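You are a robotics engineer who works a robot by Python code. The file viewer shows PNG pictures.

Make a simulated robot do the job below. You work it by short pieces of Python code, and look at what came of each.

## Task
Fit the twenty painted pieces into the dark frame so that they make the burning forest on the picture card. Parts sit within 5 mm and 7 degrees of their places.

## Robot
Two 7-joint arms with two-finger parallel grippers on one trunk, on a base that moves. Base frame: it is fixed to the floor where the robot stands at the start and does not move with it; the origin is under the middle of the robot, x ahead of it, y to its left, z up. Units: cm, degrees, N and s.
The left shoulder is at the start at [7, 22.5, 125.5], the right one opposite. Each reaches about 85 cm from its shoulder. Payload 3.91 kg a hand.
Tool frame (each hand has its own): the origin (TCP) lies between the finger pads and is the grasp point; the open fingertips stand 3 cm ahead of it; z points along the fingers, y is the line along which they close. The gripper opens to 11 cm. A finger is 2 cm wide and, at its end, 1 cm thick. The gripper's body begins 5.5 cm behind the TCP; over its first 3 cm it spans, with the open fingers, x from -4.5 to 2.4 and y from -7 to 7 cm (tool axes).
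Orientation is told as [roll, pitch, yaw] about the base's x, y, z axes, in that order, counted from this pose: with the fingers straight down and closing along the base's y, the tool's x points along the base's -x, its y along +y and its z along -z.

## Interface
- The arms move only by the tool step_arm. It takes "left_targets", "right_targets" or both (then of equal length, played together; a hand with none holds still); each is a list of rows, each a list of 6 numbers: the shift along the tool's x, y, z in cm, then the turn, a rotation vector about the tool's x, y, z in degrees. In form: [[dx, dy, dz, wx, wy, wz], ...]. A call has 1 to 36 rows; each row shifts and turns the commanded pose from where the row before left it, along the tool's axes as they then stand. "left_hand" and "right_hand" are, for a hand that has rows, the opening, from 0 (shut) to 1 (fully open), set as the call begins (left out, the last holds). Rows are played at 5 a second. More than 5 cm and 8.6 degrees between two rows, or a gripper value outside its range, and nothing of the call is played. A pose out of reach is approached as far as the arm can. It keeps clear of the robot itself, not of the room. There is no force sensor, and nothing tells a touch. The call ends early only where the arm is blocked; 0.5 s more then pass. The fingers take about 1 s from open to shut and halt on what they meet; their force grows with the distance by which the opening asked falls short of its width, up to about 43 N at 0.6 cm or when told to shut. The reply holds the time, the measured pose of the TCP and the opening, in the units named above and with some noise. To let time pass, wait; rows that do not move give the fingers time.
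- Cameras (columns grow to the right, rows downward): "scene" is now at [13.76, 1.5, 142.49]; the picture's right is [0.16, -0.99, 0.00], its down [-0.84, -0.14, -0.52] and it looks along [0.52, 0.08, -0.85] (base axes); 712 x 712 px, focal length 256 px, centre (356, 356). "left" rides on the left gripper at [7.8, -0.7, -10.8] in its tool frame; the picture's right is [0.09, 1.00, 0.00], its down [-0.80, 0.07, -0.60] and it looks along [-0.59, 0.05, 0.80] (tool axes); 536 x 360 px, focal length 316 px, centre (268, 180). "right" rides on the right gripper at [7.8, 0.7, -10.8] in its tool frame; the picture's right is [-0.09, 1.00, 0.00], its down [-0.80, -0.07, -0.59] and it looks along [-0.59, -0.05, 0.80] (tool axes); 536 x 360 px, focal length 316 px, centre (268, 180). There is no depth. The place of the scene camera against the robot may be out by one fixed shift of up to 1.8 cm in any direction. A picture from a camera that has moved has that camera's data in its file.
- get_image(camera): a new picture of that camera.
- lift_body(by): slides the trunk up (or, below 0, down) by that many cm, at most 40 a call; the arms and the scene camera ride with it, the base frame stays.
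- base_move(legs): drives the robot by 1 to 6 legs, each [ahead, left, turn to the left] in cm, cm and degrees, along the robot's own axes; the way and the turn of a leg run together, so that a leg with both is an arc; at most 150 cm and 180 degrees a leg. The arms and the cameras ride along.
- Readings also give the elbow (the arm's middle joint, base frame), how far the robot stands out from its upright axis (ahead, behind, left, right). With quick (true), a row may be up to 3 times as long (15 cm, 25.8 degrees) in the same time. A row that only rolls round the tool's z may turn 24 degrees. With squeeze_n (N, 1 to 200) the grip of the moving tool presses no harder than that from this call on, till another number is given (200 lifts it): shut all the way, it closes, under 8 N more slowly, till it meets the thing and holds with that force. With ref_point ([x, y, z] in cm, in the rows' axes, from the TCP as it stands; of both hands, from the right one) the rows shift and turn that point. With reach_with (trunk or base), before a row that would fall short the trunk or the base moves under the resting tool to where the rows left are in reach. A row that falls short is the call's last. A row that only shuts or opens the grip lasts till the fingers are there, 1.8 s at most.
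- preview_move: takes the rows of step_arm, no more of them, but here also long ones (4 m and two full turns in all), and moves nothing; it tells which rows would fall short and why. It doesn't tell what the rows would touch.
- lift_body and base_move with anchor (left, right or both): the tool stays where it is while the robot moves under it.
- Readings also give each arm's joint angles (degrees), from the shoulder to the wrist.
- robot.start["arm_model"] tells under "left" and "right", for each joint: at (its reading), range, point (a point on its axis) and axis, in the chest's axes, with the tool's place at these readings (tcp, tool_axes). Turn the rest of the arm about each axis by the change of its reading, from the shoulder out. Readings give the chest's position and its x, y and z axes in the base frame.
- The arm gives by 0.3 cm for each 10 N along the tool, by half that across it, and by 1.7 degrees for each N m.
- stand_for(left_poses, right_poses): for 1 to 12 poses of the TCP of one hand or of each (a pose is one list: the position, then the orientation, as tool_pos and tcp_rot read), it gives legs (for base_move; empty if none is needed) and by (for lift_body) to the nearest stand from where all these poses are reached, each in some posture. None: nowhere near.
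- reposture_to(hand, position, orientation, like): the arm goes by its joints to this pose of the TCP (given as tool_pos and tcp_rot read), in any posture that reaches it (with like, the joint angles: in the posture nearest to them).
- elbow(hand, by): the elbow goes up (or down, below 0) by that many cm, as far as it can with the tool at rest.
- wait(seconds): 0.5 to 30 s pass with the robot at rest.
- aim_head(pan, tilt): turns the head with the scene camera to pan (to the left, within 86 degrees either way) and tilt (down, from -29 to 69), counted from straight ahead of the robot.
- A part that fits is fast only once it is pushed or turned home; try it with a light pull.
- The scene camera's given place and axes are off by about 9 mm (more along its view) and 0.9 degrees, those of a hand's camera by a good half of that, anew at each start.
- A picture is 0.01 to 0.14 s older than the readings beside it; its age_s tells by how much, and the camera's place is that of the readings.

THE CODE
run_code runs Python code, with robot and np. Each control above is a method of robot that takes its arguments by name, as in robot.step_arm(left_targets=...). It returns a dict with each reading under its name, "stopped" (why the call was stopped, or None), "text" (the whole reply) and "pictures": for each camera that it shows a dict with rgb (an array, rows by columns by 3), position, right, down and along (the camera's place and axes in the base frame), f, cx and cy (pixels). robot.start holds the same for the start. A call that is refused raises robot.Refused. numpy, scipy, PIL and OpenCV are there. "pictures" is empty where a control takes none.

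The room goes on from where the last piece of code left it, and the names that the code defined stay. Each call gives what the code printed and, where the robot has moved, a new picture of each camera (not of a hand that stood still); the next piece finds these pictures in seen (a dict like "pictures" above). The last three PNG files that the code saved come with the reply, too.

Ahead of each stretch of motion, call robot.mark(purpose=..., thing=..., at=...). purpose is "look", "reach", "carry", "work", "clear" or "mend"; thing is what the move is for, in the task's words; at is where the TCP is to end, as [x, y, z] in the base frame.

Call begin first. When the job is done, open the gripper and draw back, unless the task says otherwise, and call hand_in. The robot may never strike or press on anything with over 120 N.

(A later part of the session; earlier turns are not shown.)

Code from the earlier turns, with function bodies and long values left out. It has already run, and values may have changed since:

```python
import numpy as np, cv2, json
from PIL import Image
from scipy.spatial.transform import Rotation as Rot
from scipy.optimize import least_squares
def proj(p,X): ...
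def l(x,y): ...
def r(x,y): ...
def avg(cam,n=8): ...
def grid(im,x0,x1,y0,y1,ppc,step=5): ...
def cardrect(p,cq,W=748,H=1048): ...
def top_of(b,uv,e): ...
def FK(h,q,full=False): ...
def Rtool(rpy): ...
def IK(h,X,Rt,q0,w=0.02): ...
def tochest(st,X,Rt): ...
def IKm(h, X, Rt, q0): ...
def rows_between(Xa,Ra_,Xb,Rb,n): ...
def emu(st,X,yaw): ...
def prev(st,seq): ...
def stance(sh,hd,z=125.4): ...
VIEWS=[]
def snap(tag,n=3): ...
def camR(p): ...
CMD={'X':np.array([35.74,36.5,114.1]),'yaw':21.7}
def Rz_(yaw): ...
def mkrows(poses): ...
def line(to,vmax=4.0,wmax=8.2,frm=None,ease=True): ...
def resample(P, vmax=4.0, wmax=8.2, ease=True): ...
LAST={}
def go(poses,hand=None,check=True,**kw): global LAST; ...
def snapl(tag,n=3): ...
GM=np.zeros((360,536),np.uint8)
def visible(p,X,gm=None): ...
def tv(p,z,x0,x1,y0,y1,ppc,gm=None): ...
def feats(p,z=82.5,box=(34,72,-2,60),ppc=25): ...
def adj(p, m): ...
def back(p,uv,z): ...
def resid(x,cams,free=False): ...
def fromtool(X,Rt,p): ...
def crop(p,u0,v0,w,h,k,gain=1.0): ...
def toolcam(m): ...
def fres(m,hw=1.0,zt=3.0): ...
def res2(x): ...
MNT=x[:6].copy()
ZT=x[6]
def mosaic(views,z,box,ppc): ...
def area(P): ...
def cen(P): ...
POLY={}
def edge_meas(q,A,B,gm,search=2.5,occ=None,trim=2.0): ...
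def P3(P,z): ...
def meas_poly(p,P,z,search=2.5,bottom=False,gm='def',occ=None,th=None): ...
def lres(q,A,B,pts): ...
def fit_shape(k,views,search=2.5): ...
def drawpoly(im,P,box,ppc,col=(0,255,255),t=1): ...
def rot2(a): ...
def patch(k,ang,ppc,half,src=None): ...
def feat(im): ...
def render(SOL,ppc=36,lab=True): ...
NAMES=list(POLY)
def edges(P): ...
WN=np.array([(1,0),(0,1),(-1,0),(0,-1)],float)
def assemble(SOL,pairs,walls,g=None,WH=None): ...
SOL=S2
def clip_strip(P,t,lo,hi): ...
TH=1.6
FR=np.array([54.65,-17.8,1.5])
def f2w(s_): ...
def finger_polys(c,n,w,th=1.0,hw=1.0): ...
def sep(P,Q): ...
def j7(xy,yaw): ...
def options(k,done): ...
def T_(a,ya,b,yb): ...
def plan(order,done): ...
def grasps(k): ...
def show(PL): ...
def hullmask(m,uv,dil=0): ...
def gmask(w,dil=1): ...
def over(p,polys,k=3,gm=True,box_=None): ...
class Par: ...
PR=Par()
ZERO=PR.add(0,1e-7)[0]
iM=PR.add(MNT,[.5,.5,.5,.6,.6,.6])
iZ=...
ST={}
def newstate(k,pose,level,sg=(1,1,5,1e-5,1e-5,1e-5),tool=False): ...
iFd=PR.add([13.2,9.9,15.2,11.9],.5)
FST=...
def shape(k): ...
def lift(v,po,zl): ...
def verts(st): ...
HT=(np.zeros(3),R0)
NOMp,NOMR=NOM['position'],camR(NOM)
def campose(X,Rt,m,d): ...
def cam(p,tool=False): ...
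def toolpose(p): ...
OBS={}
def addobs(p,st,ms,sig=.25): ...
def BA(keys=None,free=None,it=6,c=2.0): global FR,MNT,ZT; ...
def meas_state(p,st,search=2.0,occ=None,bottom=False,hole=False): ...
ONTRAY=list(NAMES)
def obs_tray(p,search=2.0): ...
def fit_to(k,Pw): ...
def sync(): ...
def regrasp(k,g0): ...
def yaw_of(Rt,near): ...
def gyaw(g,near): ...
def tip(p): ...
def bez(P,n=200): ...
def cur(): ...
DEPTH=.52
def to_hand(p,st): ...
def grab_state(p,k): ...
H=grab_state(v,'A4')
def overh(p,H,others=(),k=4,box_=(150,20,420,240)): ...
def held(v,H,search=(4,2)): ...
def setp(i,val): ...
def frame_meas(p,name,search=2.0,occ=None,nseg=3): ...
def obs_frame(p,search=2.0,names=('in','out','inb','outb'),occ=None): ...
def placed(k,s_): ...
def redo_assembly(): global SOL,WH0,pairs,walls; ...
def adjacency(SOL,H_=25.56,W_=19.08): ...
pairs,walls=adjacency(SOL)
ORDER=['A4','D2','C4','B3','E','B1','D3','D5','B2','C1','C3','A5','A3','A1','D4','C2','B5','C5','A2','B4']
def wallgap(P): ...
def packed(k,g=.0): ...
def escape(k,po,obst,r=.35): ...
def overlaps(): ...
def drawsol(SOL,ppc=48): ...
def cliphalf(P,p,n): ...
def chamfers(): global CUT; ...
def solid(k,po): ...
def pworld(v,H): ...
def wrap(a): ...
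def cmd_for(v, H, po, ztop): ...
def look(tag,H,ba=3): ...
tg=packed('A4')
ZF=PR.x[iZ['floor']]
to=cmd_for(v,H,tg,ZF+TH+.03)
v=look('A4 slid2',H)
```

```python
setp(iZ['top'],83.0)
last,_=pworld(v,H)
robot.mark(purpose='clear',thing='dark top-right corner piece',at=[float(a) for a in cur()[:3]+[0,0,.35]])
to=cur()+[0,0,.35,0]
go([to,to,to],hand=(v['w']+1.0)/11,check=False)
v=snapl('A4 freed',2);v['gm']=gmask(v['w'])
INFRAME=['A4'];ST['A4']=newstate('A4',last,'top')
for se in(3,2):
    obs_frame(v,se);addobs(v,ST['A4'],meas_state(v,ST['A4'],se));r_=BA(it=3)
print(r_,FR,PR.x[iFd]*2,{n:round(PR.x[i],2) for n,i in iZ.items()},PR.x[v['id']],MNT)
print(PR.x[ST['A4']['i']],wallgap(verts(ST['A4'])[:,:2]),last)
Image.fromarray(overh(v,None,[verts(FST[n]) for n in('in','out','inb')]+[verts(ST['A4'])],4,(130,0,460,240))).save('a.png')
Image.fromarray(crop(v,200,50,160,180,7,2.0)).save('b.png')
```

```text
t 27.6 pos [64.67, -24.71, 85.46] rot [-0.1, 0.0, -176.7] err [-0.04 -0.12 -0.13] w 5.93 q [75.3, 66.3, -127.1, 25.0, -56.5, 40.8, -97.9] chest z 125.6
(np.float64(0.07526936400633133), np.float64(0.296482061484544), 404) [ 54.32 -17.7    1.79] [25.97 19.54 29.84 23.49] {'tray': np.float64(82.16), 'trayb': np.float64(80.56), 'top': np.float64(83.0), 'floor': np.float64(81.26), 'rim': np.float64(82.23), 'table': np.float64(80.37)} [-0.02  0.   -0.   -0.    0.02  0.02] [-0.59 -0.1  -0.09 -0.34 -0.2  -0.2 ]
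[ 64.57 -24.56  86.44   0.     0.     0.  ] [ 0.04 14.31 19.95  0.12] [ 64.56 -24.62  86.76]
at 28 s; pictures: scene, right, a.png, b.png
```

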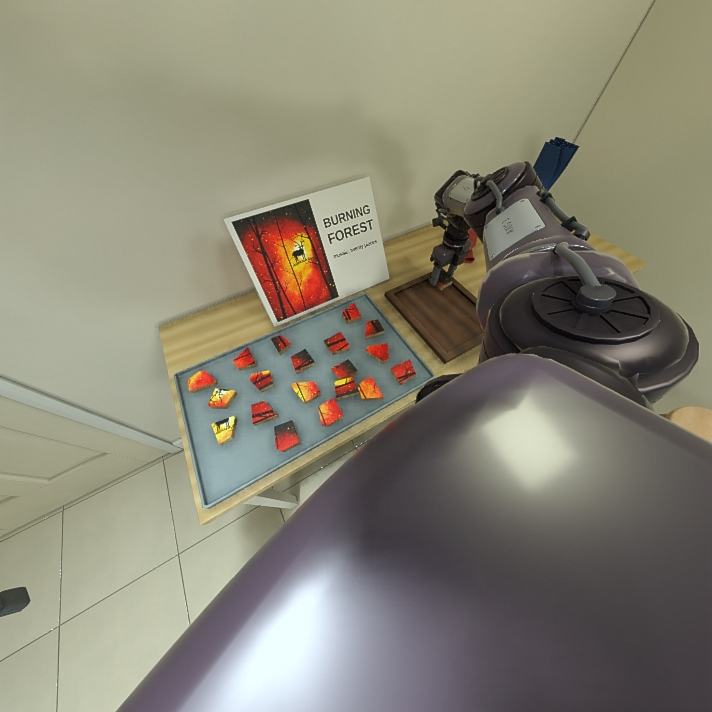

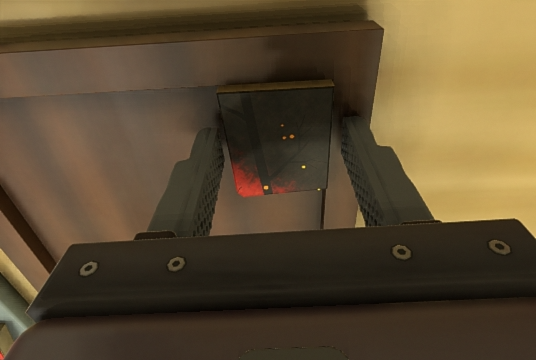

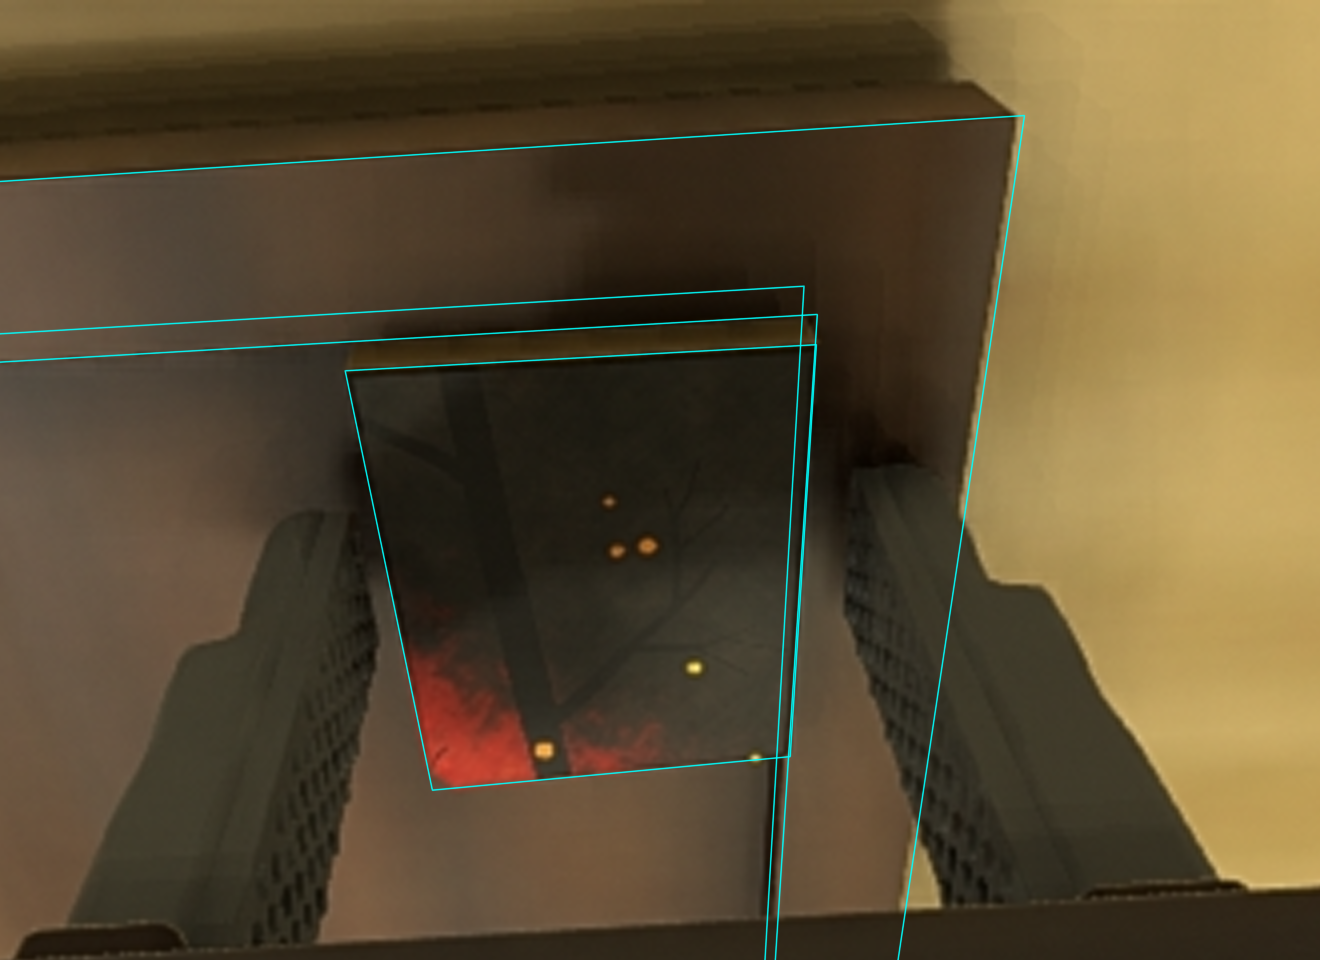

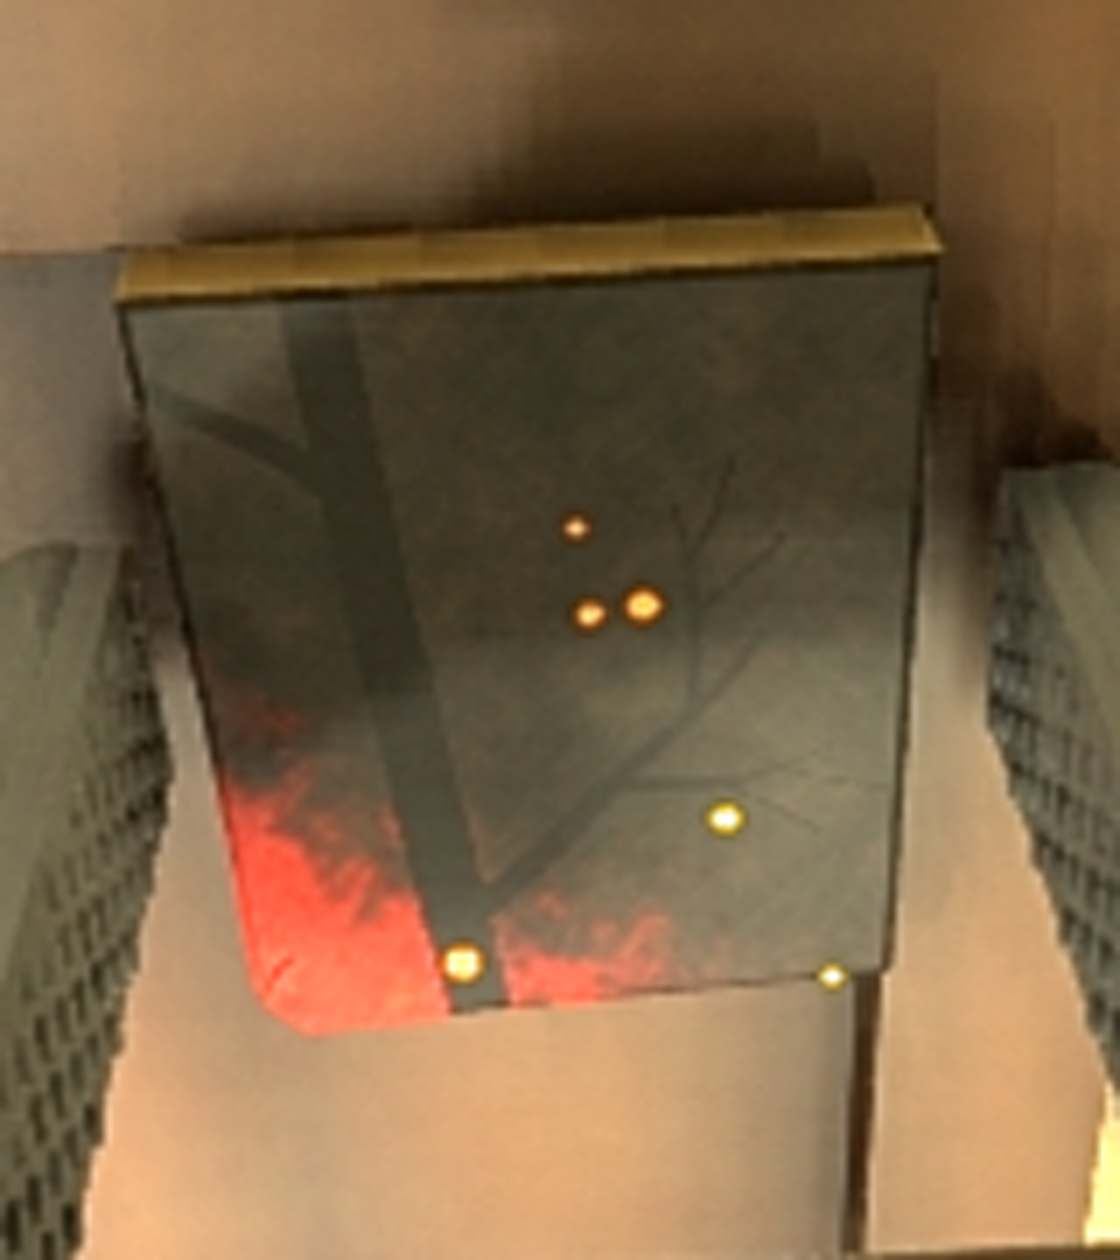

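```python
ONE=PR.add(1,1e-7)[0];TP=24;HF=4.5;_g1=(np.arange(int(2*HF*TP))+.5)/TP-HF;LX,LY=np.meshgrid(_g1,_g1,indexing='xy')
def sdist(P,W):
    m,n,_=edges(P);return ((W[...,None,:]-m)*n).sum(-1).max(-1)
def st_lift(st,W): return lift(W,PR.x[st['i']],PR.x[iZ[st['lev']]] if st['lev'] else 0.)
def rect_local(p,st,inset=.12,raw=False):
    q=cam(p,st['tool']);W=np.stack([LX,LY],-1);X=st_lift(st,W);uv=proj(q,X).astype(np.float32)
    gm=p.get('gm',GM);gm=gm if st['tool'] or 'hm' not in p else gm|p['hm']
    m=(visible(q,X,gm)&(sdist(solid(st['k'],np.zeros(3)),W)<-inset))
    im=cv2.remap(p['rgb'].astype(np.float32),uv[...,0]-.5,uv[...,1]-.5,cv2.INTER_CUBIC)
    if raw: return im,m
    I=np.log(np.maximum(im[...,:2],0)+25);mf=m.astype(np.float32)
    bl=lambda s_:cv2.GaussianBlur(I*mf[...,None],(0,0),s_)/np.maximum(cv2.GaussianBlur(mf,(0,0),s_),1e-3)[...,None]
    return ((bl(1.3)-bl(5.0))*mf[...,None]).astype(np.float32),mf
TEMPL={}
def coarse(p,st,rng=.4,angs=(0,)):
    T,tm=rect_local(*TEMPL[st['k']]);I,im_=rect_local(p,st,-.0);n=int(rng*TP);best=(-1,)
    if im_.sum()<1.0*TP*TP: return None
    pad=lambda a:cv2.copyMakeBorder(a,n,n,n,n,cv2.BORDER_CONSTANT,value=0);I2=pad(I);m2=pad(im_);E2=(I2**2).sum(-1)
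    for a in angs:
        Mx=cv2.getRotationMatrix2D((HF*TP-.5,HF*TP-.5),-a,1);Ta=cv2.warpAffine(T,Mx,T.shape[1::-1]);ma=cv2.warpAffine(tm,Mx,T.shape[1::-1])
        c=cv2.matchTemplate(I2,Ta,cv2.TM_CCORR)/np.sqrt(np.maximum(cv2.matchTemplate(E2,ma,cv2.TM_CCORR)*cv2.matchTemplate(m2,(Ta**2).sum(-1),cv2.TM_CCORR),1e-3))
        i,j=np.unravel_index(c.argmax(),c.shape)
        if c[i,j]>best[0]: best=(c[i,j],(j-n)/TP,(i-n)/TP,a)
    return best
def track(p,st,sh=(0,0)):
    T,tm=rect_local(*TEMPL[st['k']]);I,im_=rect_local(p,st);q=cam(p,st['tool']);out=[]
    if im_.sum()<.8*TP*TP: return out
    gy,gx=np.gradient(T,axis=(0,1));ok=cv2.erode(tm,np.ones((5,5),np.uint8));io=cv2.erode(im_,np.ones((3,3),np.uint8));h=14
    g=np.exp(-.5*(np.arange(-h,h+1)/8.)**2);G=np.outer(g,g)
    for r0 in range(h+4,T.shape[0]-h-4,20):
        for c0 in range(h+4,T.shape[0]-h-4,20):
            sl=np.s_[r0-h:r0+h+1,c0-h:c0+h+1]
            if ok[sl].mean()<.4: continue
            d=np.array(sh,float)*TP;d0=d.copy();t=T[sl];A=np.stack([gx[sl],gy[sl]],-1);good=True
            for it in range(6):
                ctr=(float(c0+d[0]),float(r0+d[1]));w=G*ok[sl]*(cv2.getRectSubPix(io,(2*h+1,2*h+1),ctr)>.99)
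                if w.sum()<.35*G.sum(): good=False;break
                J=np.stack([cv2.getRectSubPix(np.ascontiguousarray(I[...,c]),(2*h+1,2*h+1),ctr) for c in range(2)],-1);w3=w[...,None]
                ncc=(w3*J*t).sum()/np.sqrt((w3*J*J).sum()*(w3*t*t).sum()+1e-9);J=J*np.sqrt((w3*t*t).sum()/((w3*J*J).sum()+1e-9))
                Hs=np.einsum('ijc,ijca,ijcb->ab',np.broadcast_to(w3,t.shape),A,A);d-=np.linalg.solve(Hs+np.eye(2)*.02*np.trace(Hs)+1e-9*np.eye(2),np.einsum('ijc,ijca->a',w3*(J-t),A))
            if not good or ncc<.75 or np.linalg.norm(d-d0)>4: continue
            e2=(w3*(A**2).sum(-1)).sum(-1);yy,xx=np.mgrid[-h:h+1,-h:h+1];P=(np.array([c0+(e2*xx).sum()/e2.sum(),r0+(e2*yy).sum()/e2.sum()])+.5)/TP-HF
            u=proj(q,st_lift(st,P+d/TP));lam,Vv=np.linalg.eigh(Hs);var=(w3*(J-t)**2).sum()/w.sum()+2e-5
            for a in range(2):
                sg=np.sqrt(.3**2+var*14/max(lam[a],1e-9))
                if sg<1.0 and lam[a]>.12*lam[1]: out.append((P,Vv[:,1-a],u,sg))
    return out
def addtrack(p,st,tr):
    cam(p);lev=iZ[st['lev']] if st['lev'] else ZERO
    OBS[(id(p),id(st),'t')]=[dict(idx=np.r_[iM,[ZERO]*6 if st['tool'] else p['id'],st['i'],[ONE]*4,lev],sg=np.r_[P,P+e],T=HT if st['tool'] else p['tool'],pts=np.array([u,u]),w=.7/sg,tag=p['tag'],k=st['k'],e=-1) for P,e,u,sg in tr]
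    return len(tr)
vd=[p for p in VIEWS if p['tag']=='A4 down'][0];TEMPL['A4']=(vd,vd['tray']['A4'])
for se in(5,3,2): obs_frame(v,se);addobs(v,ST['A4'],meas_state(v,ST['A4'],se));r_=BA(it=3)
print(PR.x[v['id']],PR.x[ST['A4']['i']],wallgap(verts(ST['A4'])[:,:2]))
import time;t0=time.time()
print(coarse(v,ST['A4'],.4,(-1,0,1)));print(addtrack(v,ST['A4'],track(v,ST['A4'])),time.time()-t0)
for p in VIEWS:
    if p['tag'] in('A4 shut','A4 over frame','A4 above','A4 low','A4 slid','A4 slid2'): print(addtrack(p,H,track(p,H)),end=' ')
print(BA(it=4),PR.x[ST['A4']['i']],wallgap(verts(ST['A4'])[:,:2]),PR.x[H['i']])
print(np.round([o['r'][0] for o in OBS[(id(v),id(ST['A4']),'t')]],2),[(o['e'],o['r'].round(2)) for o in OBS[(id(v),id(ST['A4']))]])
print(FR,PR.x[iFd]*2,{n:round(PR.x[i],2) for n,i in iZ.items()},time.time()-t0)
Image.fromarray(overh(v,None,[verts(FST[n]) for n in('in','out','inb')]+[verts(ST['A4'])],3,(0,0,460,300))).save('a.png')
```

```text
[-0.02 -0.   -0.   -0.01 -0.01  0.01] [ 64.54 -24.57  86.21   0.     0.     0.  ] [ 0.06 14.35 19.92  0.1 ]
(np.float32(0.9039333), np.float64(0.0), np.float64(0.0), 0)
63 0.5441403388977051
69 50 47 50 44 42 (np.float64(0.08691705538629613), np.float64(0.3187153280214261), 769) [ 64.55 -24.58  86.24   0.     0.     0.  ] [ 0.06 14.32 19.93  0.11] [ -0.12  -0.01 -97.    -2.55  -0.09  -0.15]
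[ 0.27 -0.33  0.04 -0.1  -0.2  -0.11 -0.04 -0.01  0.24 -0.12  0.8   0.22  0.08 -0.03  0.17 -0.   -0.13 -0.09  0.51  0.2   2.61 -0.51  0.68  0.29  0.04  0.01
  0.2  -0.06 -0.2  -0.17  0.14 -0.08  0.1   0.03  0.45  0.32 -0.33  0.08 -0.01  0.14 -0.08  0.07 -0.1  -0.48  0.37  0.31  0.09  0.13  0.02 -0.22  0.05 -0.05
 -0.05  0.01 -0.04 -0.1   0.04  0.05 -0.09  0.48  0.32 -0.01 -0.05] [(0, array([0.11, 0.08])), (1, array([ 0.07, -0.  ])), (2, array([-0.9 , -0.01])), (3, array([0.03, 0.06]))]
[ 54.32 -17.7    1.79] [25.98 19.53 29.84 23.49] {'tray': np.float64(82.16), 'trayb': np.float64(80.56), 'top': np.float64(82.96), 'floor': np.float64(81.27), 'rim': np.float64(82.23), 'table': np.float64(80.38)} 2.7325258255004883
at 28 s; pictures: a.png
```

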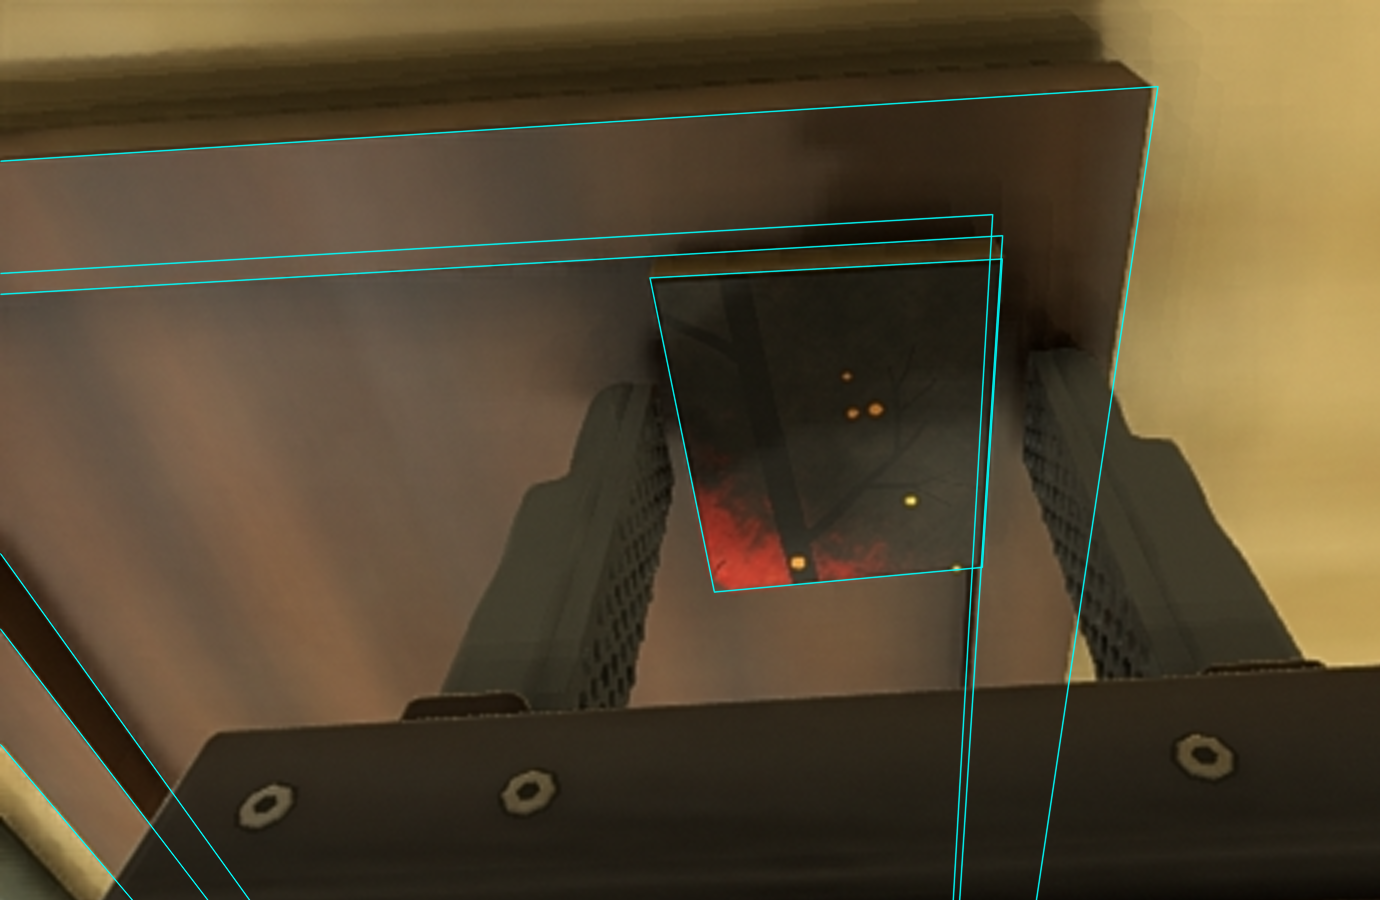

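```python
for p in VIEWS[-5:]:
    print(p['tag'],PR.x[p['id']])
    for n,st in FST.items(): print('   ',n,[(o['e'],np.round(o['r'],1).tolist(),round(o['w'],1)) for o in OBS[(id(p),id(st))]])
```

```text
A4 above [-0.07  0.    0.01  0.03  0.06  0.01]
    in [(0, [0.0, 0.1], 3.3), (0, [0.0, 0.0], 3.3), (2, [0.0, 0.4], np.float64(2.2)), (3, [-0.8, -0.1], 3.3), (3, [0.2, 0.3], 3.3), (3, [0.1, 0.0], 3.3)]
    out [(0, [-0.1, -0.0], 3.3), (2, [-0.0, -0.0], 3.3), (3, [1.0, -0.1], 3.3), (3, [-0.2, -0.1], 3.3), (3, [-0.1, -0.1], 3.3)]
    inb [(0, [-0.1, 0.0], 2.2), (0, [-0.0, -0.0], 2.2), (2, [-0.3, -0.4], np.float64(1.3))]
    outb [(3, [0.1, 0.1], 2.2), (3, [0.2, 0.1], 2.2), (3, [0.2, -0.0], 2.2)]
A4 low [ 0.04  0.03 -0.04 -0.04 -0.   -0.08]
    in [(0, [0.0, 0.0], np.float64(3.1)), (0, [0.0, 0.1], 3.3), (2, [-0.1, -0.1], np.float64(3.2)), (3, [0.2, -0.1], np.float64(2.8)), (3, [0.1, 0.1], 3.3), (3, [0.0, -0.0], 3.3)]
    out [(0, [-0.1, -0.0], 3.3), (2, [0.1, 0.2], 3.3), (3, [0.9, -0.2], 3.3), (3, [-0.4, -0.2], 3.3), (3, [-0.1, -0.1], np.float64(2.5))]
    inb [(0, [0.0, 0.1], 2.2), (0, [0.1, -0.0], 2.2), (2, [-1.0, 0.6], np.float64(1.7))]
    outb [(3, [-0.2, -0.1], 2.2), (3, [0.0, 0.1], 2.2), (3, [0.3, -0.2], 2.2)]
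A4 slid [ 0.06  0.04 -0.01  0.06  0.    0.  ]
    in [(0, [-0.0, -0.0], np.float64(2.9)), (0, [0.0, 0.1], 3.3), (2, [-0.1, -0.0], 3.3), (3, [-0.1, -0.3], np.float64(3.1)), (3, [0.1, 0.0], 3.3), (3, [0.1, 0.1], 3.3)]
    out [(0, [-0.1, -0.0], 3.3), (2, [0.1, 0.3], 3.3), (3, [0.7, 0.9], 3.3), (3, [-0.4, -0.2], 3.3), (3, [-0.1, 0.0], np.float64(2.5))]
    inb [(0, [-0.1, -0.0], 2.2), (0, [0.0, 0.0], 2.2), (2, [-0.8, -0.8], np.float64(1.7))]
    outb [(3, [-0.4, -0.3], 2.2), (3, [-0.1, 0.1], 2.2), (3, [0.3, -0.3], 2.2)]
A4 slid2 [-0.01  0.04 -0.05 -0.03  0.02  0.02]
    in [(0, [0.1, 0.1], np.float64(2.8)), (0, [0.0, 0.0], 3.3), (2, [0.0, -0.0], 3.3), (3, [-0.0, -0.2], np.float64(3.2)), (3, [0.2, 0.0], 3.3), (3, [0.1, -0.0], 3.3)]
    out [(0, [-0.1, -0.1], 3.3), (2, [0.2, 0.3], 3.3), (3, [0.9, -0.1], 3.3), (3, [-0.3, -0.1], 3.3), (3, [-0.0, -0.0], np.float64(2.4))]
    inb [(0, [0.1, 0.0], 2.2), (0, [0.1, 0.1], 2.2), (2, [-0.6, -0.7], np.float64(1.7))]
    outb [(3, [-0.1, -0.2], 2.2), (3, [0.1, 0.2], 2.2), (3, [0.4, -0.1], 2.2)]
A4 freed [-0.02 -0.   -0.    0.    0.    0.01]
    in [(0, [0.1, 0.1], np.float64(3.0)), (0, [0.1, 0.0], 3.3), (2, [-0.4, 1.2], 3.3), (3, [-0.5, -0.3], 3.3), (3, [0.3, 0.0], 3.3), (3, [0.2, 0.0], 3.3)]
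    out [(0, [-0.2, -0.2], 3.3), (2, [-1.4, -1.4], 3.3), (3, [0.9, 1.1], 3.3), (3, [-0.3, -0.2], 3.3), (3, [-0.0, -0.0], np.float64(2.4))]
    inb [(0, [0.2, 0.1], 2.2), (0, [0.1, 0.1], 2.2), (2, [1.8, 2.3], 2.2)]
    outb [(3, [-0.1, -0.1], 2.2), (3, [0.1, 0.2], 2.2), (3, [0.3, -0.3], 2.2)]
at 28 s; pictures: none, as the robot has not moved
```

```python
for p in VIEWS: PR.sg[p['id']]=[.06,.06,.06,.15,.15,.15]
for c_ in(8,4,2): r_=BA(it=3,c=c_)
print(r_,MNT)
for p in VIEWS:
    X,Rt=toolpose(p);X0,R0_=p['tool']
    print('%-14s'%p['tag'],'d',PR.x[p['id']],' cam-fit',Rt.T@(p['position']-X),np.degrees(Rot.from_matrix(Rt.T@camR(p)@NOMR.T).as_rotvec()),' cam-read',R0_.T@(p['position']-X0),np.degrees(Rot.from_matrix(R0_.T@camR(p)@NOMR.T).as_rotvec()),p['spread'].max().round(3))
```

```text
(np.float64(0.08567062845346651), np.float64(0.31783422290383845), 769) [-0.59 -0.1  -0.08 -0.36 -0.21 -0.21]
start          d [-0.07 -0.03  0.03  0.02  0.01  0.02]  cam-fit [  7.68   0.68 -10.78] [-0.04 -0.15  0.03]  cam-read [  7.75   0.65 -10.81] [-0.06 -0.15  0.01] 0.0
stand          d [-0.07 -0.01  0.01 -0.1   0.06 -0.1 ]  cam-fit [  7.63   0.48 -10.77] [ 0.02  0.06 -0.11]  cam-read [  7.68   0.52 -10.79] [ 0.09  0.14 -0.01] 0.0
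w1             d [-0.04  0.03 -0.02 -0.04 -0.03  0.02]  cam-fit [  7.66   0.57 -10.78] [-0.03  0.06 -0.03]  cam-read [  7.72   0.59 -10.75] [-0.01  0.02 -0.05] 0.0
w2             d [-0.01  0.07  0.03  0.01 -0.   -0.04]  cam-fit [  7.66   0.61 -10.93] [-0.   -0.07 -0.03]  cam-read [  7.73   0.63 -10.96] [-0.01 -0.06  0.01] 0.0
w3             d [ 0.07  0.05 -0.02  0.06 -0.03 -0.03]  cam-fit [  7.72   0.79 -10.93] [ 0.02 -0.07 -0.02]  cam-read [  7.78   0.84 -10.92] [ 0.01 -0.    0.01] 0.0
A4 hover       d [ 0.05  0.06 -0.01  0.03 -0.12  0.05]  cam-fit [  7.56   0.67 -10.82] [-0.04  0.02 -0.17]  cam-read [  7.51   0.62 -10.81] [ 0.09  0.01 -0.21] 0.0
A4 down        d [-0.06 -0.1   0.01 -0.13  0.06 -0.06]  cam-fit [  7.62   0.85 -10.82] [ 0.17  0.03 -0.19]  cam-read [  7.69   0.92 -10.85] [ 0.09  0.15 -0.13] 0.0
A4 shut        d [0. 0. 0. 0. 0. 0.]  cam-fit [  7.72   0.64 -10.79] [ 0.11  0.11 -0.19]  cam-read [  7.72   0.64 -10.79] [ 0.11  0.11 -0.19] 0.0
A4 over frame  d [-0.02 -0.03  0.09 -0.21 -0.03  0.12]  cam-fit [  7.83   0.7  -10.88] [ 0.16  0.05 -0.08]  cam-read [  7.8    0.67 -10.97] [-0.05  0.08 -0.19] 0.0
A4 above       d [-0.07  0.01  0.    0.04  0.06  0.01]  cam-fit [  7.7    0.71 -10.73] [ 0.06  0.14 -0.01]  cam-read [  7.64   0.7  -10.73] [ 0.1   0.08 -0.02] 0.0
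A4 low         d [ 0.04  0.03 -0.04 -0.05  0.01 -0.08]  cam-fit [  7.81   0.76 -10.76] [ 0.05  0.12 -0.1 ]  cam-read [  7.85   0.73 -10.72] [-0.    0.1  -0.02] 0.0
A4 slid        d [ 0.07  0.04 -0.02  0.07  0.    0.02]  cam-fit [  7.76   0.71 -10.93] [ 0.1   0.15 -0.12]  cam-read [  7.83   0.68 -10.92] [ 0.17  0.15 -0.14] 0.0
A4 slid2       d [-0.01  0.05 -0.06 -0.03  0.06  0.03]  cam-fit [  7.78   0.72 -10.85] [-0.01  0.08  0.05]  cam-read [  7.78   0.66 -10.78] [-0.03  0.03  0.02] 0.0
A4 freed       d [-0.02 -0.01  0.    0.01 -0.01 -0.01]  cam-fit [  7.84   0.74 -10.92] [-0.07 -0.09  0.02]  cam-read [  7.82   0.75 -10.93] [-0.06 -0.08  0.03] 0.0
at 28 s; pictures: none, as the robot has not moved
```

```python
_cam=cam
def cam(p,tool=False):
    if 'id' not in p: p['id']=PR.add(np.zeros(6),[.05,.05,.05,.12,.12,.12])
    return _cam(p,tool)
for p in VIEWS: PR.sg[p['id']]=[.05,.05,.05,.12,.12,.12]
def keys_of(p): return [k_ for k_ in OBS if k_[0]==id(p) and OBS[k_]]
def local(p,extra=(),c=2.,it=3):
    ks=keys_of(p)
    if ks: return BA(ks,free=np.concatenate([p['id']]+[st['i'] for st in extra]),it=it,c=c)
def occ_placed(p):
    m=np.zeros((360,536),np.uint8);q=cam(p)
    for st in p.get('inframe',{}).values():
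        V=verts(st);V=np.r_[V,np.c_[V[:,:2],np.full(len(V),PR.x[iZ['rim']])]]
        if ((V-q['position'])@q['along']).min()>2: hullmask(m,proj(q,V),3)
    return m
def reg_frame(p):
    for n in FST: OBS.pop((id(p),id(FST[n])),None)
    obs_frame(p,4,('out',));local(p,c=6);obs_frame(p,2,('out','outb'));local(p)
    obs_frame(p,1.75,('out','outb','in','inb'),occ_placed(p));local(p)
v['inframe']={'A4':ST['A4']}
del OBS[(id(v),id(ST['A4']),'t')],OBS[(id(v),id(ST['A4']))]
reg_frame(v);print(PR.x[v['id']])
c_=coarse(v,ST['A4']);addtrack(v,ST['A4'],track(v,ST['A4'],c_[1:3]))
print(BA(it=4),PR.x[v['id']],PR.x[ST['A4']['i']],wallgap(verts(ST['A4'])[:,:2]))
for n,st in FST.items(): print('   ',n,[(o['e'],np.round(o['r'],1).tolist()) for o in OBS[(id(v),id(st))]])
print(FR,PR.x[iFd]*2,{n:round(PR.x[i],2) for n,i in iZ.items()})
def options(k,done):
    out=[];tw=packed(k);po=PR.x[ST[k]['i']][:3];tr0=tw[2]-po[2]
    for g in grasps(k)[0]:
        if g['cost']>1.75: continue
        cl=min([sep(F_,POLY[o]) for F_ in finger_polys(g['c'],g['n'],g['w']+1.2) for o in NAMES if o!=k and o not in done]+[9])
        if cl<.25: continue
        pc=rot2(tr0)@(g['c']-po[:2])+tw[:2];pn=rot2(tr0)@g['n']
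        fr=min([sep(F_,placed(o,packed(o))) for F_ in finger_polys(pc,pn,g['w']+.6) for o in done]+[9])
        a=np.degrees(np.arctan2(g['n'][1],g['n'][0]))-90
        for y0 in a+180*np.arange(-4,3):
            for tr in tr0+np.array([-360,0,360]):
                if abs(tr)<200 and abs(j7(g['c'],y0))<150 and abs(j7(pc,y0+tr))<150:
                    out.append(dict(g=g,y0=y0,y1=y0+tr,pc=pc,free=fr>.1,cl=cl))
    return out
sync();c,PL=plan(ORDER[1:],['A4']);print(c);show(PL)
```

```text
[-0.01 -0.05  0.03  0.02  0.05 -0.02]
(np.float64(0.08344341362338348), np.float64(0.3096903619154112), 766) [-0.01 -0.05  0.02  0.03  0.05 -0.02] [ 64.55 -24.64  86.14   0.     0.     0.  ] [ 0.06 14.38 19.94  0.03]
    in [(0, [-0.0, -0.0]), (0, [0.0, 0.0]), (2, [-0.1, 0.1]), (3, [-0.1, -0.3]), (3, [0.2, -0.0]), (3, [0.1, -0.0])]
    out [(0, [-0.1, -0.1]), (2, [-0.0, 0.1]), (3, [0.7, 1.0]), (3, [-0.4, -0.1]), (3, [0.0, 0.0])]
    inb [(0, [0.0, 0.0]), (0, [0.1, 0.1]), (2, [-0.4, -1.2])]
    outb [(3, [-0.3, -0.2]), (3, [0.0, 0.2]), (3, [0.4, -0.3])]
[ 54.32 -17.7    1.8 ] [25.99 19.51 29.85 23.47] {'tray': np.float64(82.15), 'trayb': np.float64(80.56), 'top': np.float64(82.97), 'floor': np.float64(81.27), 'rim': np.float64(82.24), 'table': np.float64(80.39)}
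647.2428905112191
D2 e3 v1 w 6.11 al 0 off 0.93 yaw -277 -> -268 free clear 1.0
C4 e3 v2 w 5.35 al 0 off -1.26 yaw -347 -> -262 free clear 1.3
B3 e0 e2 w 5.21 al 4 off 0.01 yaw -266 -> -182 DROP clear 2.1
E e1 e3 w 4.51 al 0 off -0.03 yaw -282 -> -178 free clear 2.1
B1 e0 e2 w 4.69 al 6 off -0.04 yaw -119 -> -262 DROP clear 1.5
D3 e0 v3 w 6.88 al 0 off 0.03 yaw -129 -> -307 DROP clear 2.4
D5 e2 e0 w 4.90 al 4 off 0.01 yaw -272 -> -178 DROP clear 1.1
B2 e3 v1 w 5.29 al 0 off 0.23 yaw -286 -> -197 free clear 1.4
C1 e4 v2 w 5.27 al 0 off -0.87 yaw -174 -> -166 DROP clear 2.0
C3 e0 v3 w 5.22 al 0 off -0.37 yaw -168 -> -345 DROP clear 5.2
A5 e3 e1 w 4.78 al 1 off 0.02 yaw -365 -> -177 DROP clear 4.1
A3 e0 v3 w 5.65 al 0 off -0.48 yaw -69 -> -252 DROP clear 5.3
A1 e0 v5 w 5.87 al 0 off -0.29 yaw -160 -> -163 DROP clear 4.9
D4 e0 v3 w 5.67 al 0 off 0.02 yaw -115 -> -289 DROP clear 4.5
C2 e2 e0 w 4.93 al 3 off 0.04 yaw -277 -> -178 DROP clear 9.0
B5 e4 v1 w 5.38 al 0 off 0.54 yaw -213 -> -205 free clear 3.7
C5 e0 v3 w 5.69 al 0 off 0.06 yaw -156 -> -152 DROP clear 6.6
A2 e2 v1 w 5.80 al 0 off -0.30 yaw -241 -> -332 DROP clear 9.0
B4 e4 e2 w 5.58 al 5 off 0.03 yaw -355 -> -268 DROP clear 9.0
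at 28 s; pictures: none, as the robot has not moved
```

```python
WORDS=dict(A4='top row, right piece',D2='top row, third piece',C4='top row, second piece',B3='top row, left piece',E='second row, right piece',B1='second row, deer head piece',D3='second row, second piece',D5='second row, left piece',B2='middle row, right piece',C1='middle row, deer legs piece',C3='middle row, second piece',A5='middle row, left piece',A3='fourth row, right piece',A1='fourth row, third piece',D4='fourth row, second piece',C2='fourth row, left piece',B5='bottom row, right piece',C5='bottom row, third piece',A2='bottom row, second piece',B4='bottom row, left piece')
def mark(purpose,k,at): robot.mark(purpose=purpose,thing='painted piece ('+WORDS[k]+')',at=[round(float(a),1) for a in at[:3]])
def arc(a,b,zc=92.,bow=0):
    up=lambda p,z:np.r_[p[:2],z,p[3]]
    P=bez([a,up(a,zc-.5),up(a,zc+1),up(b,zc+1),up(b,zc-1),b],400)
    rho=np.hypot(P[:,0]-20.3,P[:,1]-14.1);w=np.sin(np.pi*np.clip(np.linalg.norm(P[:,:2]-a[:2],axis=1)/np.linalg.norm(b[:2]-a[:2]),0,1))
    P[:,0]+=w*(bow+max(0,min(27,rho[0]+3,rho[-1]+3)-rho.min())*1.2)
    return P
OFF=np.array([.1,.22,.03,0.])
def fit_tray(v,k,searches=(5,3,2)):
    v['gm']=gmask(v['w']);cam(v)
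    for se in searches:
        obs_tray(v,se);BA(it=2,c=2 if se<=3 else 5)
    sync();ob=OBS[(id(v),id(ST[k]))]
    print(k,'edges',[(o['e'],np.round(o['r'],1).tolist()) for o in ob],'d',PR.x[v['id']]);return len(ob)
def approach(k,bow=0):
    global v,G_
    sync();o=PL[k];G_=g=regrasp(k,o['g']);to=np.r_[g['c'],ZT+3+2.0,gyaw(g,o['y0'])]
    mark('reach',k,np.r_[g['c'],ZT+3-DEPTH])
    go(resample(arc(cur(),to+OFF,bow=bow),4.4),hand=max(g['w']+1.6,LAST['right_gripper_width'])/11)
    v=snapl(k+' hover',2);n=fit_tray(v,k)
    Image.fromarray(overh(v,None,[verts(ST[j]) for j in ONTRAY],4,(140,10,430,235))).save('a.png')
    return n
approach('D2')
```

```text
t 32.2 pos [40.83, 39.5, 87.37] rot [0.2, 0.1, 83.2] err [-0.18 -0.01  0.19] w 7.72 q [87.5, 24.5, -111.5, 112.6, -69.8, -10.6, 115.1] chest z 125.77
D2 edges [(0, [-0.0, 0.0]), (1, [-0.0, -0.0]), (2, [-0.0, 0.0]), (3, [0.0, 0.0]), (4, [0.0, -0.0])] d [-0.02 -0.03 -0.06  0.01  0.04 -0.01]
at 32 s; pictures: scene, right, a.png
```

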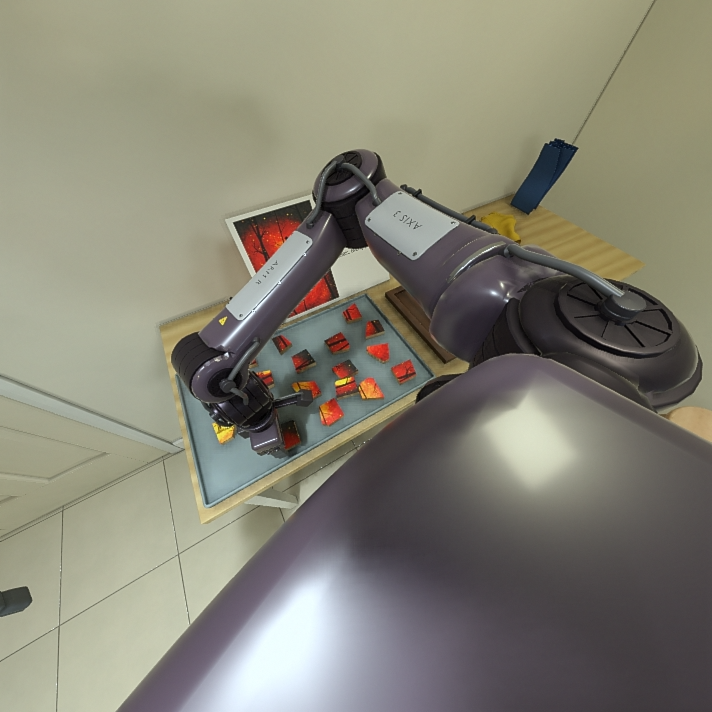

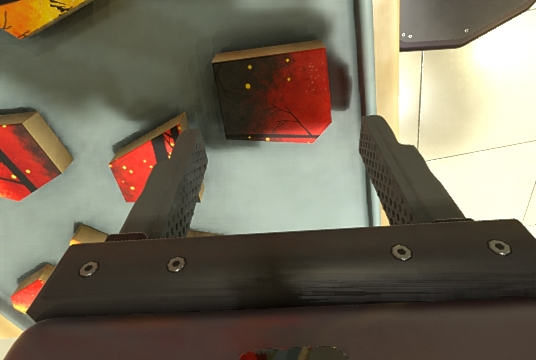

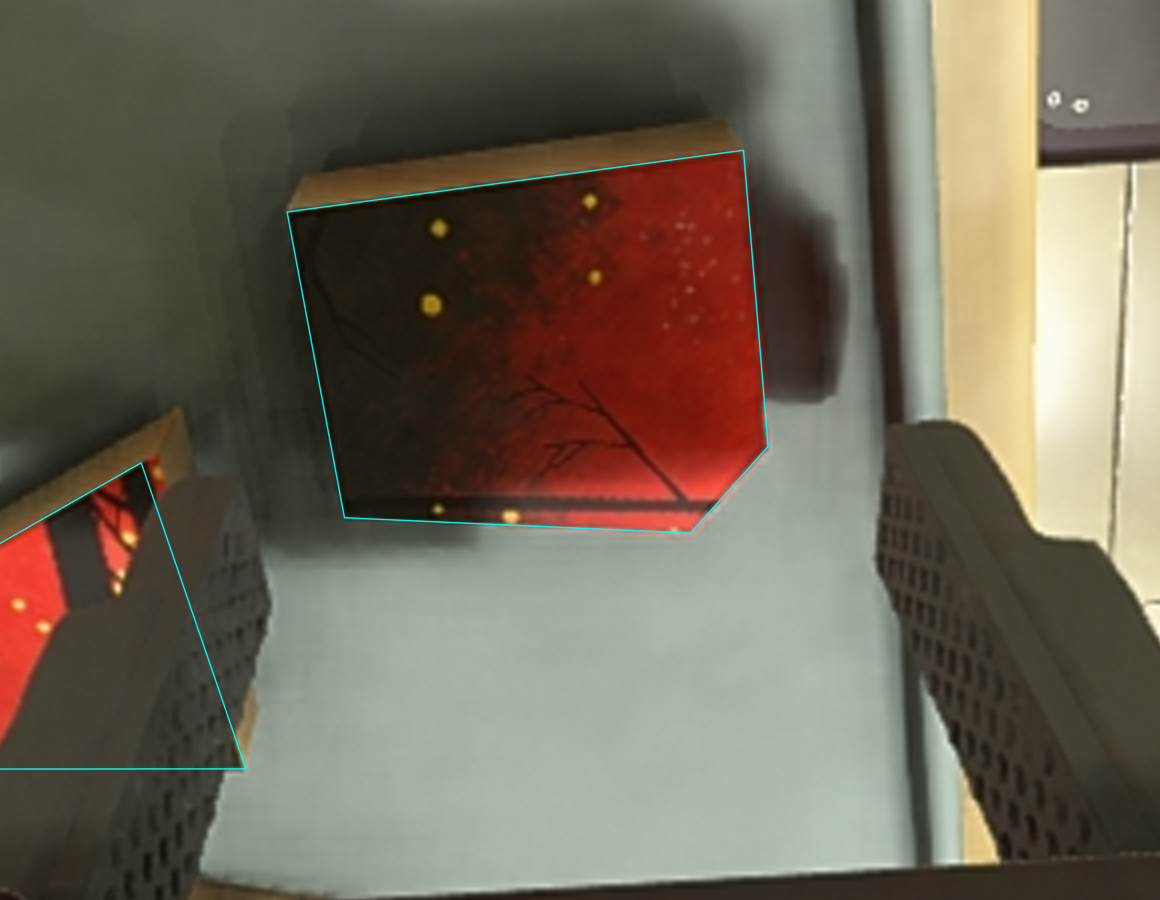

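```python
q=cam(v)
for u_,v_ in((853,0),(874,400),(903,700),(916,850)): print(back(q,np.array([140+u_/4,10+v_/4]),80.56))
for z in(81.2,81.8): print(z,[back(q,np.array([140+u_/4,10+v_/4]),z) for u_,v_ in((877,0),(903,400),(931,0),(944,400))])
g=regrasp('D2',PL['D2']['g']);print(g,finger_polys(g['c'],g['n'],g['w']+1.6))
```

```text
[36.28 35.07 80.56]
[36.22 40.5  80.56]
[35.94 46.33 80.56]
[35.78 50.1  80.56]
81.2 [array([36.13, 35.01, 81.2 ]), array([35.95, 40.27, 81.2 ]), array([35.5 , 35.14, 81.2 ]), array([35.37, 40.39, 81.2 ])]
81.8 [array([36.26, 34.89, 81.8 ]), array([36.09, 39.96, 81.8 ]), array([35.65, 35.01, 81.8 ]), array([35.53, 40.08, 81.8 ])]
{'e': 3, 'c': array([40.96, 39.32]), 'n': array([ 0.99, -0.12]), 'w': np.float64(6.037633902824184), 'al': 0, 'mg': np.float64(0.5932986438052197), 'off': np.float64(1.0201882143012355), 'kind': 'v', 'far': 1, 'cost': np.float64(1.3505387161399394)} [array([[44.63, 37.87],
       [45.63, 37.75],
       [45.87, 39.73],
       [44.88, 39.85]]), array([[37.05, 38.8 ],
       [36.06, 38.92],
       [36.3 , 40.9 ],
       [37.29, 40.78]])]
at 32 s; pictures: none, as the robot has not moved
```

```python
def top_z(): return PR.x[iZ['top']]
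def grip(k,margin=1.3,bias=(0,0)):
    global v,H,G_
    G_=g=regrasp(k,PL[k]['g']);want=np.r_[g['c']+bias,ZT+3-DEPTH,gyaw(g,CMD['yaw'])];to=want+cur()-tip(v)
    mark('reach',k,want);a=cur();hv=v
    go(resample(bez([a,np.r_[to[:2],(a[2]+to[2])/2,to[3]],to]),.9),hand=(g['w']+margin)/11)
    v=snapl(k+' down',2);n=fit_tray(v,k,(3,2));e=tip(v)-want;print('grip error',e)
    if n<3 or np.abs(e[:2]).max()>.38 or abs(e[2])>.2: 
        Image.fromarray(overh(v,None,[verts(ST[j]) for j in ONTRAY],4,(140,10,430,235))).save('a.png');raise RuntimeError('check')
    shut(k)
def shut(k):
    global H
    TEMPL[k]=(v,ST[k]);H=newstate(k,to_hand(v,ST[k]),None,(.5,.5,8,.035,.4,.4),tool=True)
    r=go([cur()],hand=0,check=False,squeeze_n=14);print('width',r['right_gripper_width'],'expected',round(G_['w'],2))
    if abs(r['right_gripper_width']-G_['w']+.1)>.3: raise RuntimeError('width')
    ONTRAY.remove(k)
def shift_state(st,c):
    po=PR.x[st['i']];po[:2]+=rot2(po[2])@np.array(c[1:3]);po[2]+=c[3];PR.x[st['i']]=po
def see_held(v,H,wide=False):
    v['gm']=gmask(v['w']);cam(v)
    c=coarse(v,H,.6 if wide else .3,np.arange(-9,9.1,1.5) if wide else (-1.5,0,1.5))
    if c[0]<.6: print('POOR in-hand match',c)
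    if abs(c[1])+abs(c[2])>.06 or c[3]!=0: shift_state(H,c)
    # only the newest view counts for the grip, in case the piece has shifted
    for k_ in [k_ for k_ in OBS if k_[1]==id(H)]: del OBS[k_]
    for _ in range(2):
        addtrack(v,H,track(v,H));BA([(id(v),id(H),'t')],free=H['i'],it=3)
    V=verts(H);v['hm']=hullmask(np.zeros((360,536),np.uint8),proj(cam(v,True),np.r_[V,V-[0,0,TH]]),3)
    return c
def see_frame(v,free=()):
    v['inframe']={k:ST[k] for k in INFRAME};reg_frame(v);moved=[]
    for k in INFRAME:
        c=coarse(v,ST[k],.25)
        if c is None or c[0]<.5: continue
        addtrack(v,ST[k],track(v,ST[k],c[1:3]))
    local(v,[ST[k] for k in free],c=3);local(v,[ST[k] for k in free])
    res={k:round(float(np.median([abs(o['r'][0]) for o in OBS[(id(v),id(ST[k]),'t')]])),2) for k in INFRAME if OBS.get((id(v),id(ST[k]),'t'))}
    fr=[np.abs(o['r']).mean() for n in('out','in') for o in OBS.get((id(v),id(FST[n])),[])]
    print('   res',res,'frame',len(fr),np.round(np.median(fr),2) if fr else None,'d',PR.x[v['id']])
def pose(k): return PR.x[ST[k]['i']][:3].copy()
def near(k): return [o for o in INFRAME if o!=k and np.linalg.norm(SOL[o][:2]-SOL[k][:2])<8.5]
def mates(k): return [(i,b,j) for a,i,b,j in pairs if a==k and b in INFRAME]+[(j,a,i) for a,i,b,j in pairs if b==k and a in INFRAME]
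def joints(k,po):
    P=placed(k,po);n=len(P);out=[];h=PR.x[iFd[:2]]
    for i,b,j in mates(k):
        m,nn,Ln=[e[j] for e in edges(placed(b,pose(b)))];out.append((b,(P[[i,(i+1)%n]]-m)@nn,Ln))
    for a,i,w in walls:
        if a==k: E_=P[[i,(i+1)%n]];out.append((('far','left','near','right')[w],h[w%2]-((E_-FR[:2])@rot2(FR[2]))@WN[w],np.linalg.norm(E_[0]-E_[1])))
    return out
def snug(k,g0=.0,wl=0.0):
    p0=packed(k);ob=[solid(o,pose(o)) for o in near(k)]
    def f(x):
        r=[]
        for b,g,Ln in joints(k,x):
            w=min(1,Ln/3.)
            if b in('left','near'): r+=list(wl*(g-.1))+list(4*np.minimum(g,0))
            else: r+=list(w*(g-g0))+list(3*w*np.minimum(g-g0,0))
        r+=[1.5*min(0,sep(solid(k,x),Q)) for Q in ob]
        return np.r_[r,.03*(x[:2]-p0[:2]),.06*(x[2]-p0[2])]
    return least_squares(f,p0).x
def jtxt(k,po): return ' '.join('%s %s'%(b,np.round(g,2)) for b,g,_ in joints(k,po))
def entry(k,tg,r=.34):
    c,d=escape2(k,tg,r);return tg+np.r_[d,0],c
def clear(k,po):
    P=solid(k,po);return min([sep(P,solid(o,pose(o))) for o in near(k)]+list(wallgap(P)))
def escape2(k,po,r):
    best=(-9,None)
    for rr in(r*.6,r*.8,r):
        for a in np.radians(np.arange(60,215,7.5)):
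            d=rr*np.array([np.cos(a),np.sin(a)]);c=clear(k,po+np.r_[d,0])
            if c>best[0]+1e-3: best=(c,d)
    return best
def report(v,H):
    now,V=pworld(v,H);k=H['k'];print('  ',v['tag'],now,'top %.2f..%.2f'%(V[:,2].min(),V[:,2].max()),'tips %.2f'%(tip(v)[2]-3),'clear %.2f |'%clear(k,now),jtxt(k,now),'| hand',PR.x[H['i']]);return now
def pic(v,H,name='a.png',box_=(110,0,460,240),k=4):
    Image.fromarray(overh(v,H,[verts(FST['in'])]+[verts(ST[j]) for j in INFRAME],k,box_)).save(name)
def carry(k,bow=0):
    global v,TG
    redo_assembly();chamfers();TG=snug(k);en,c=entry(k,TG);print('target',TG,'packed',packed(k),'entry clear',round(c,2),jtxt(k,TG))
    h=PR.x[H['i']][:3].copy();yaw=en[2]-h[2];yaw+=360*np.round((PL[k]['y1']-yaw)/360)
    xy=en[:2]-rot2(yaw)@h[:2];to=np.r_[xy,top_z()+TH+.7-PR.x[H['i']][3],yaw]
    mark('carry',k,np.r_[xy,top_z()+3.1])
    go(resample(arc(cur(),to+OFF*[1,.6,1,1],92.5,bow),4.0))
    v=snapl(k+' above',2);print('   in hand',see_held(v,H,True));see_frame(v);report(v,H);pic(v,H)
grip('D2',1.0,(.08,0));carry('D2')
```

```text
t 33.5 pos [41.23, 39.16, 84.48] rot [0.2, 0.1, 82.7] err [-0.03 -0.21 -0.04] w 7.04 q [84.5, 24.5, -113.5, 109.5, -67.0, -13.1, 112.4] chest z 125.77
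D2 edges [(0, [-0.0, -0.0]), (1, [-0.1, -0.0]), (2, [-0.0, 0.0]), (3, [-0.0, -0.0]), (4, [-0.0, -0.0])] d [-0.04 -0.03  0.05 -0.01 -0.01 -0.01]
grip error [ 0.14 -0.2  -0.11 -0.34]
t 34.9 pos [41.21, 39.2, 84.52] rot [0.2, 0.1, 82.8] err [-0.05 -0.17  0.  ] w 5.97 q [84.5, 24.5, -113.5, 109.5, -67.1, -13.1, 112.4] chest z 125.77
width 5.97 expected 6.04
target [ 64.3  -19.65   8.59] packed [ 64.31 -19.71   8.78] entry clear 0.23 A4 [-0.    0.02] far [ 0.01 -0.  ]
t 39.8 pos [64.2, -18.42, 87.6] rot [0.3, 0.1, 91.1] err [-0.22  0.05 -0.08] w 5.97 q [92.6, 78.1, -123.8, 52.2, -64.9, 18.8, -1.1] chest z 125.5
   in hand (np.float32(0.8750721), np.float64(0.20833333333333334), np.float64(-0.041666666666666664), np.float64(-1.5))
   res {'A4': 0.13} frame 3 0.27 d [-0.12 -0.08  0.02 -0.02 -0.02 -0.12]
   D2 above [ 64.03 -19.36   7.1 ] top 85.25..85.28 tips 84.62 clear 0.21 | A4 [0.38 0.25] far [0.34 0.21] | hand [ -0.85   0.06 -83.88  -2.35   0.37  -0.25]
at 40 s; pictures: scene, right, a.png
```

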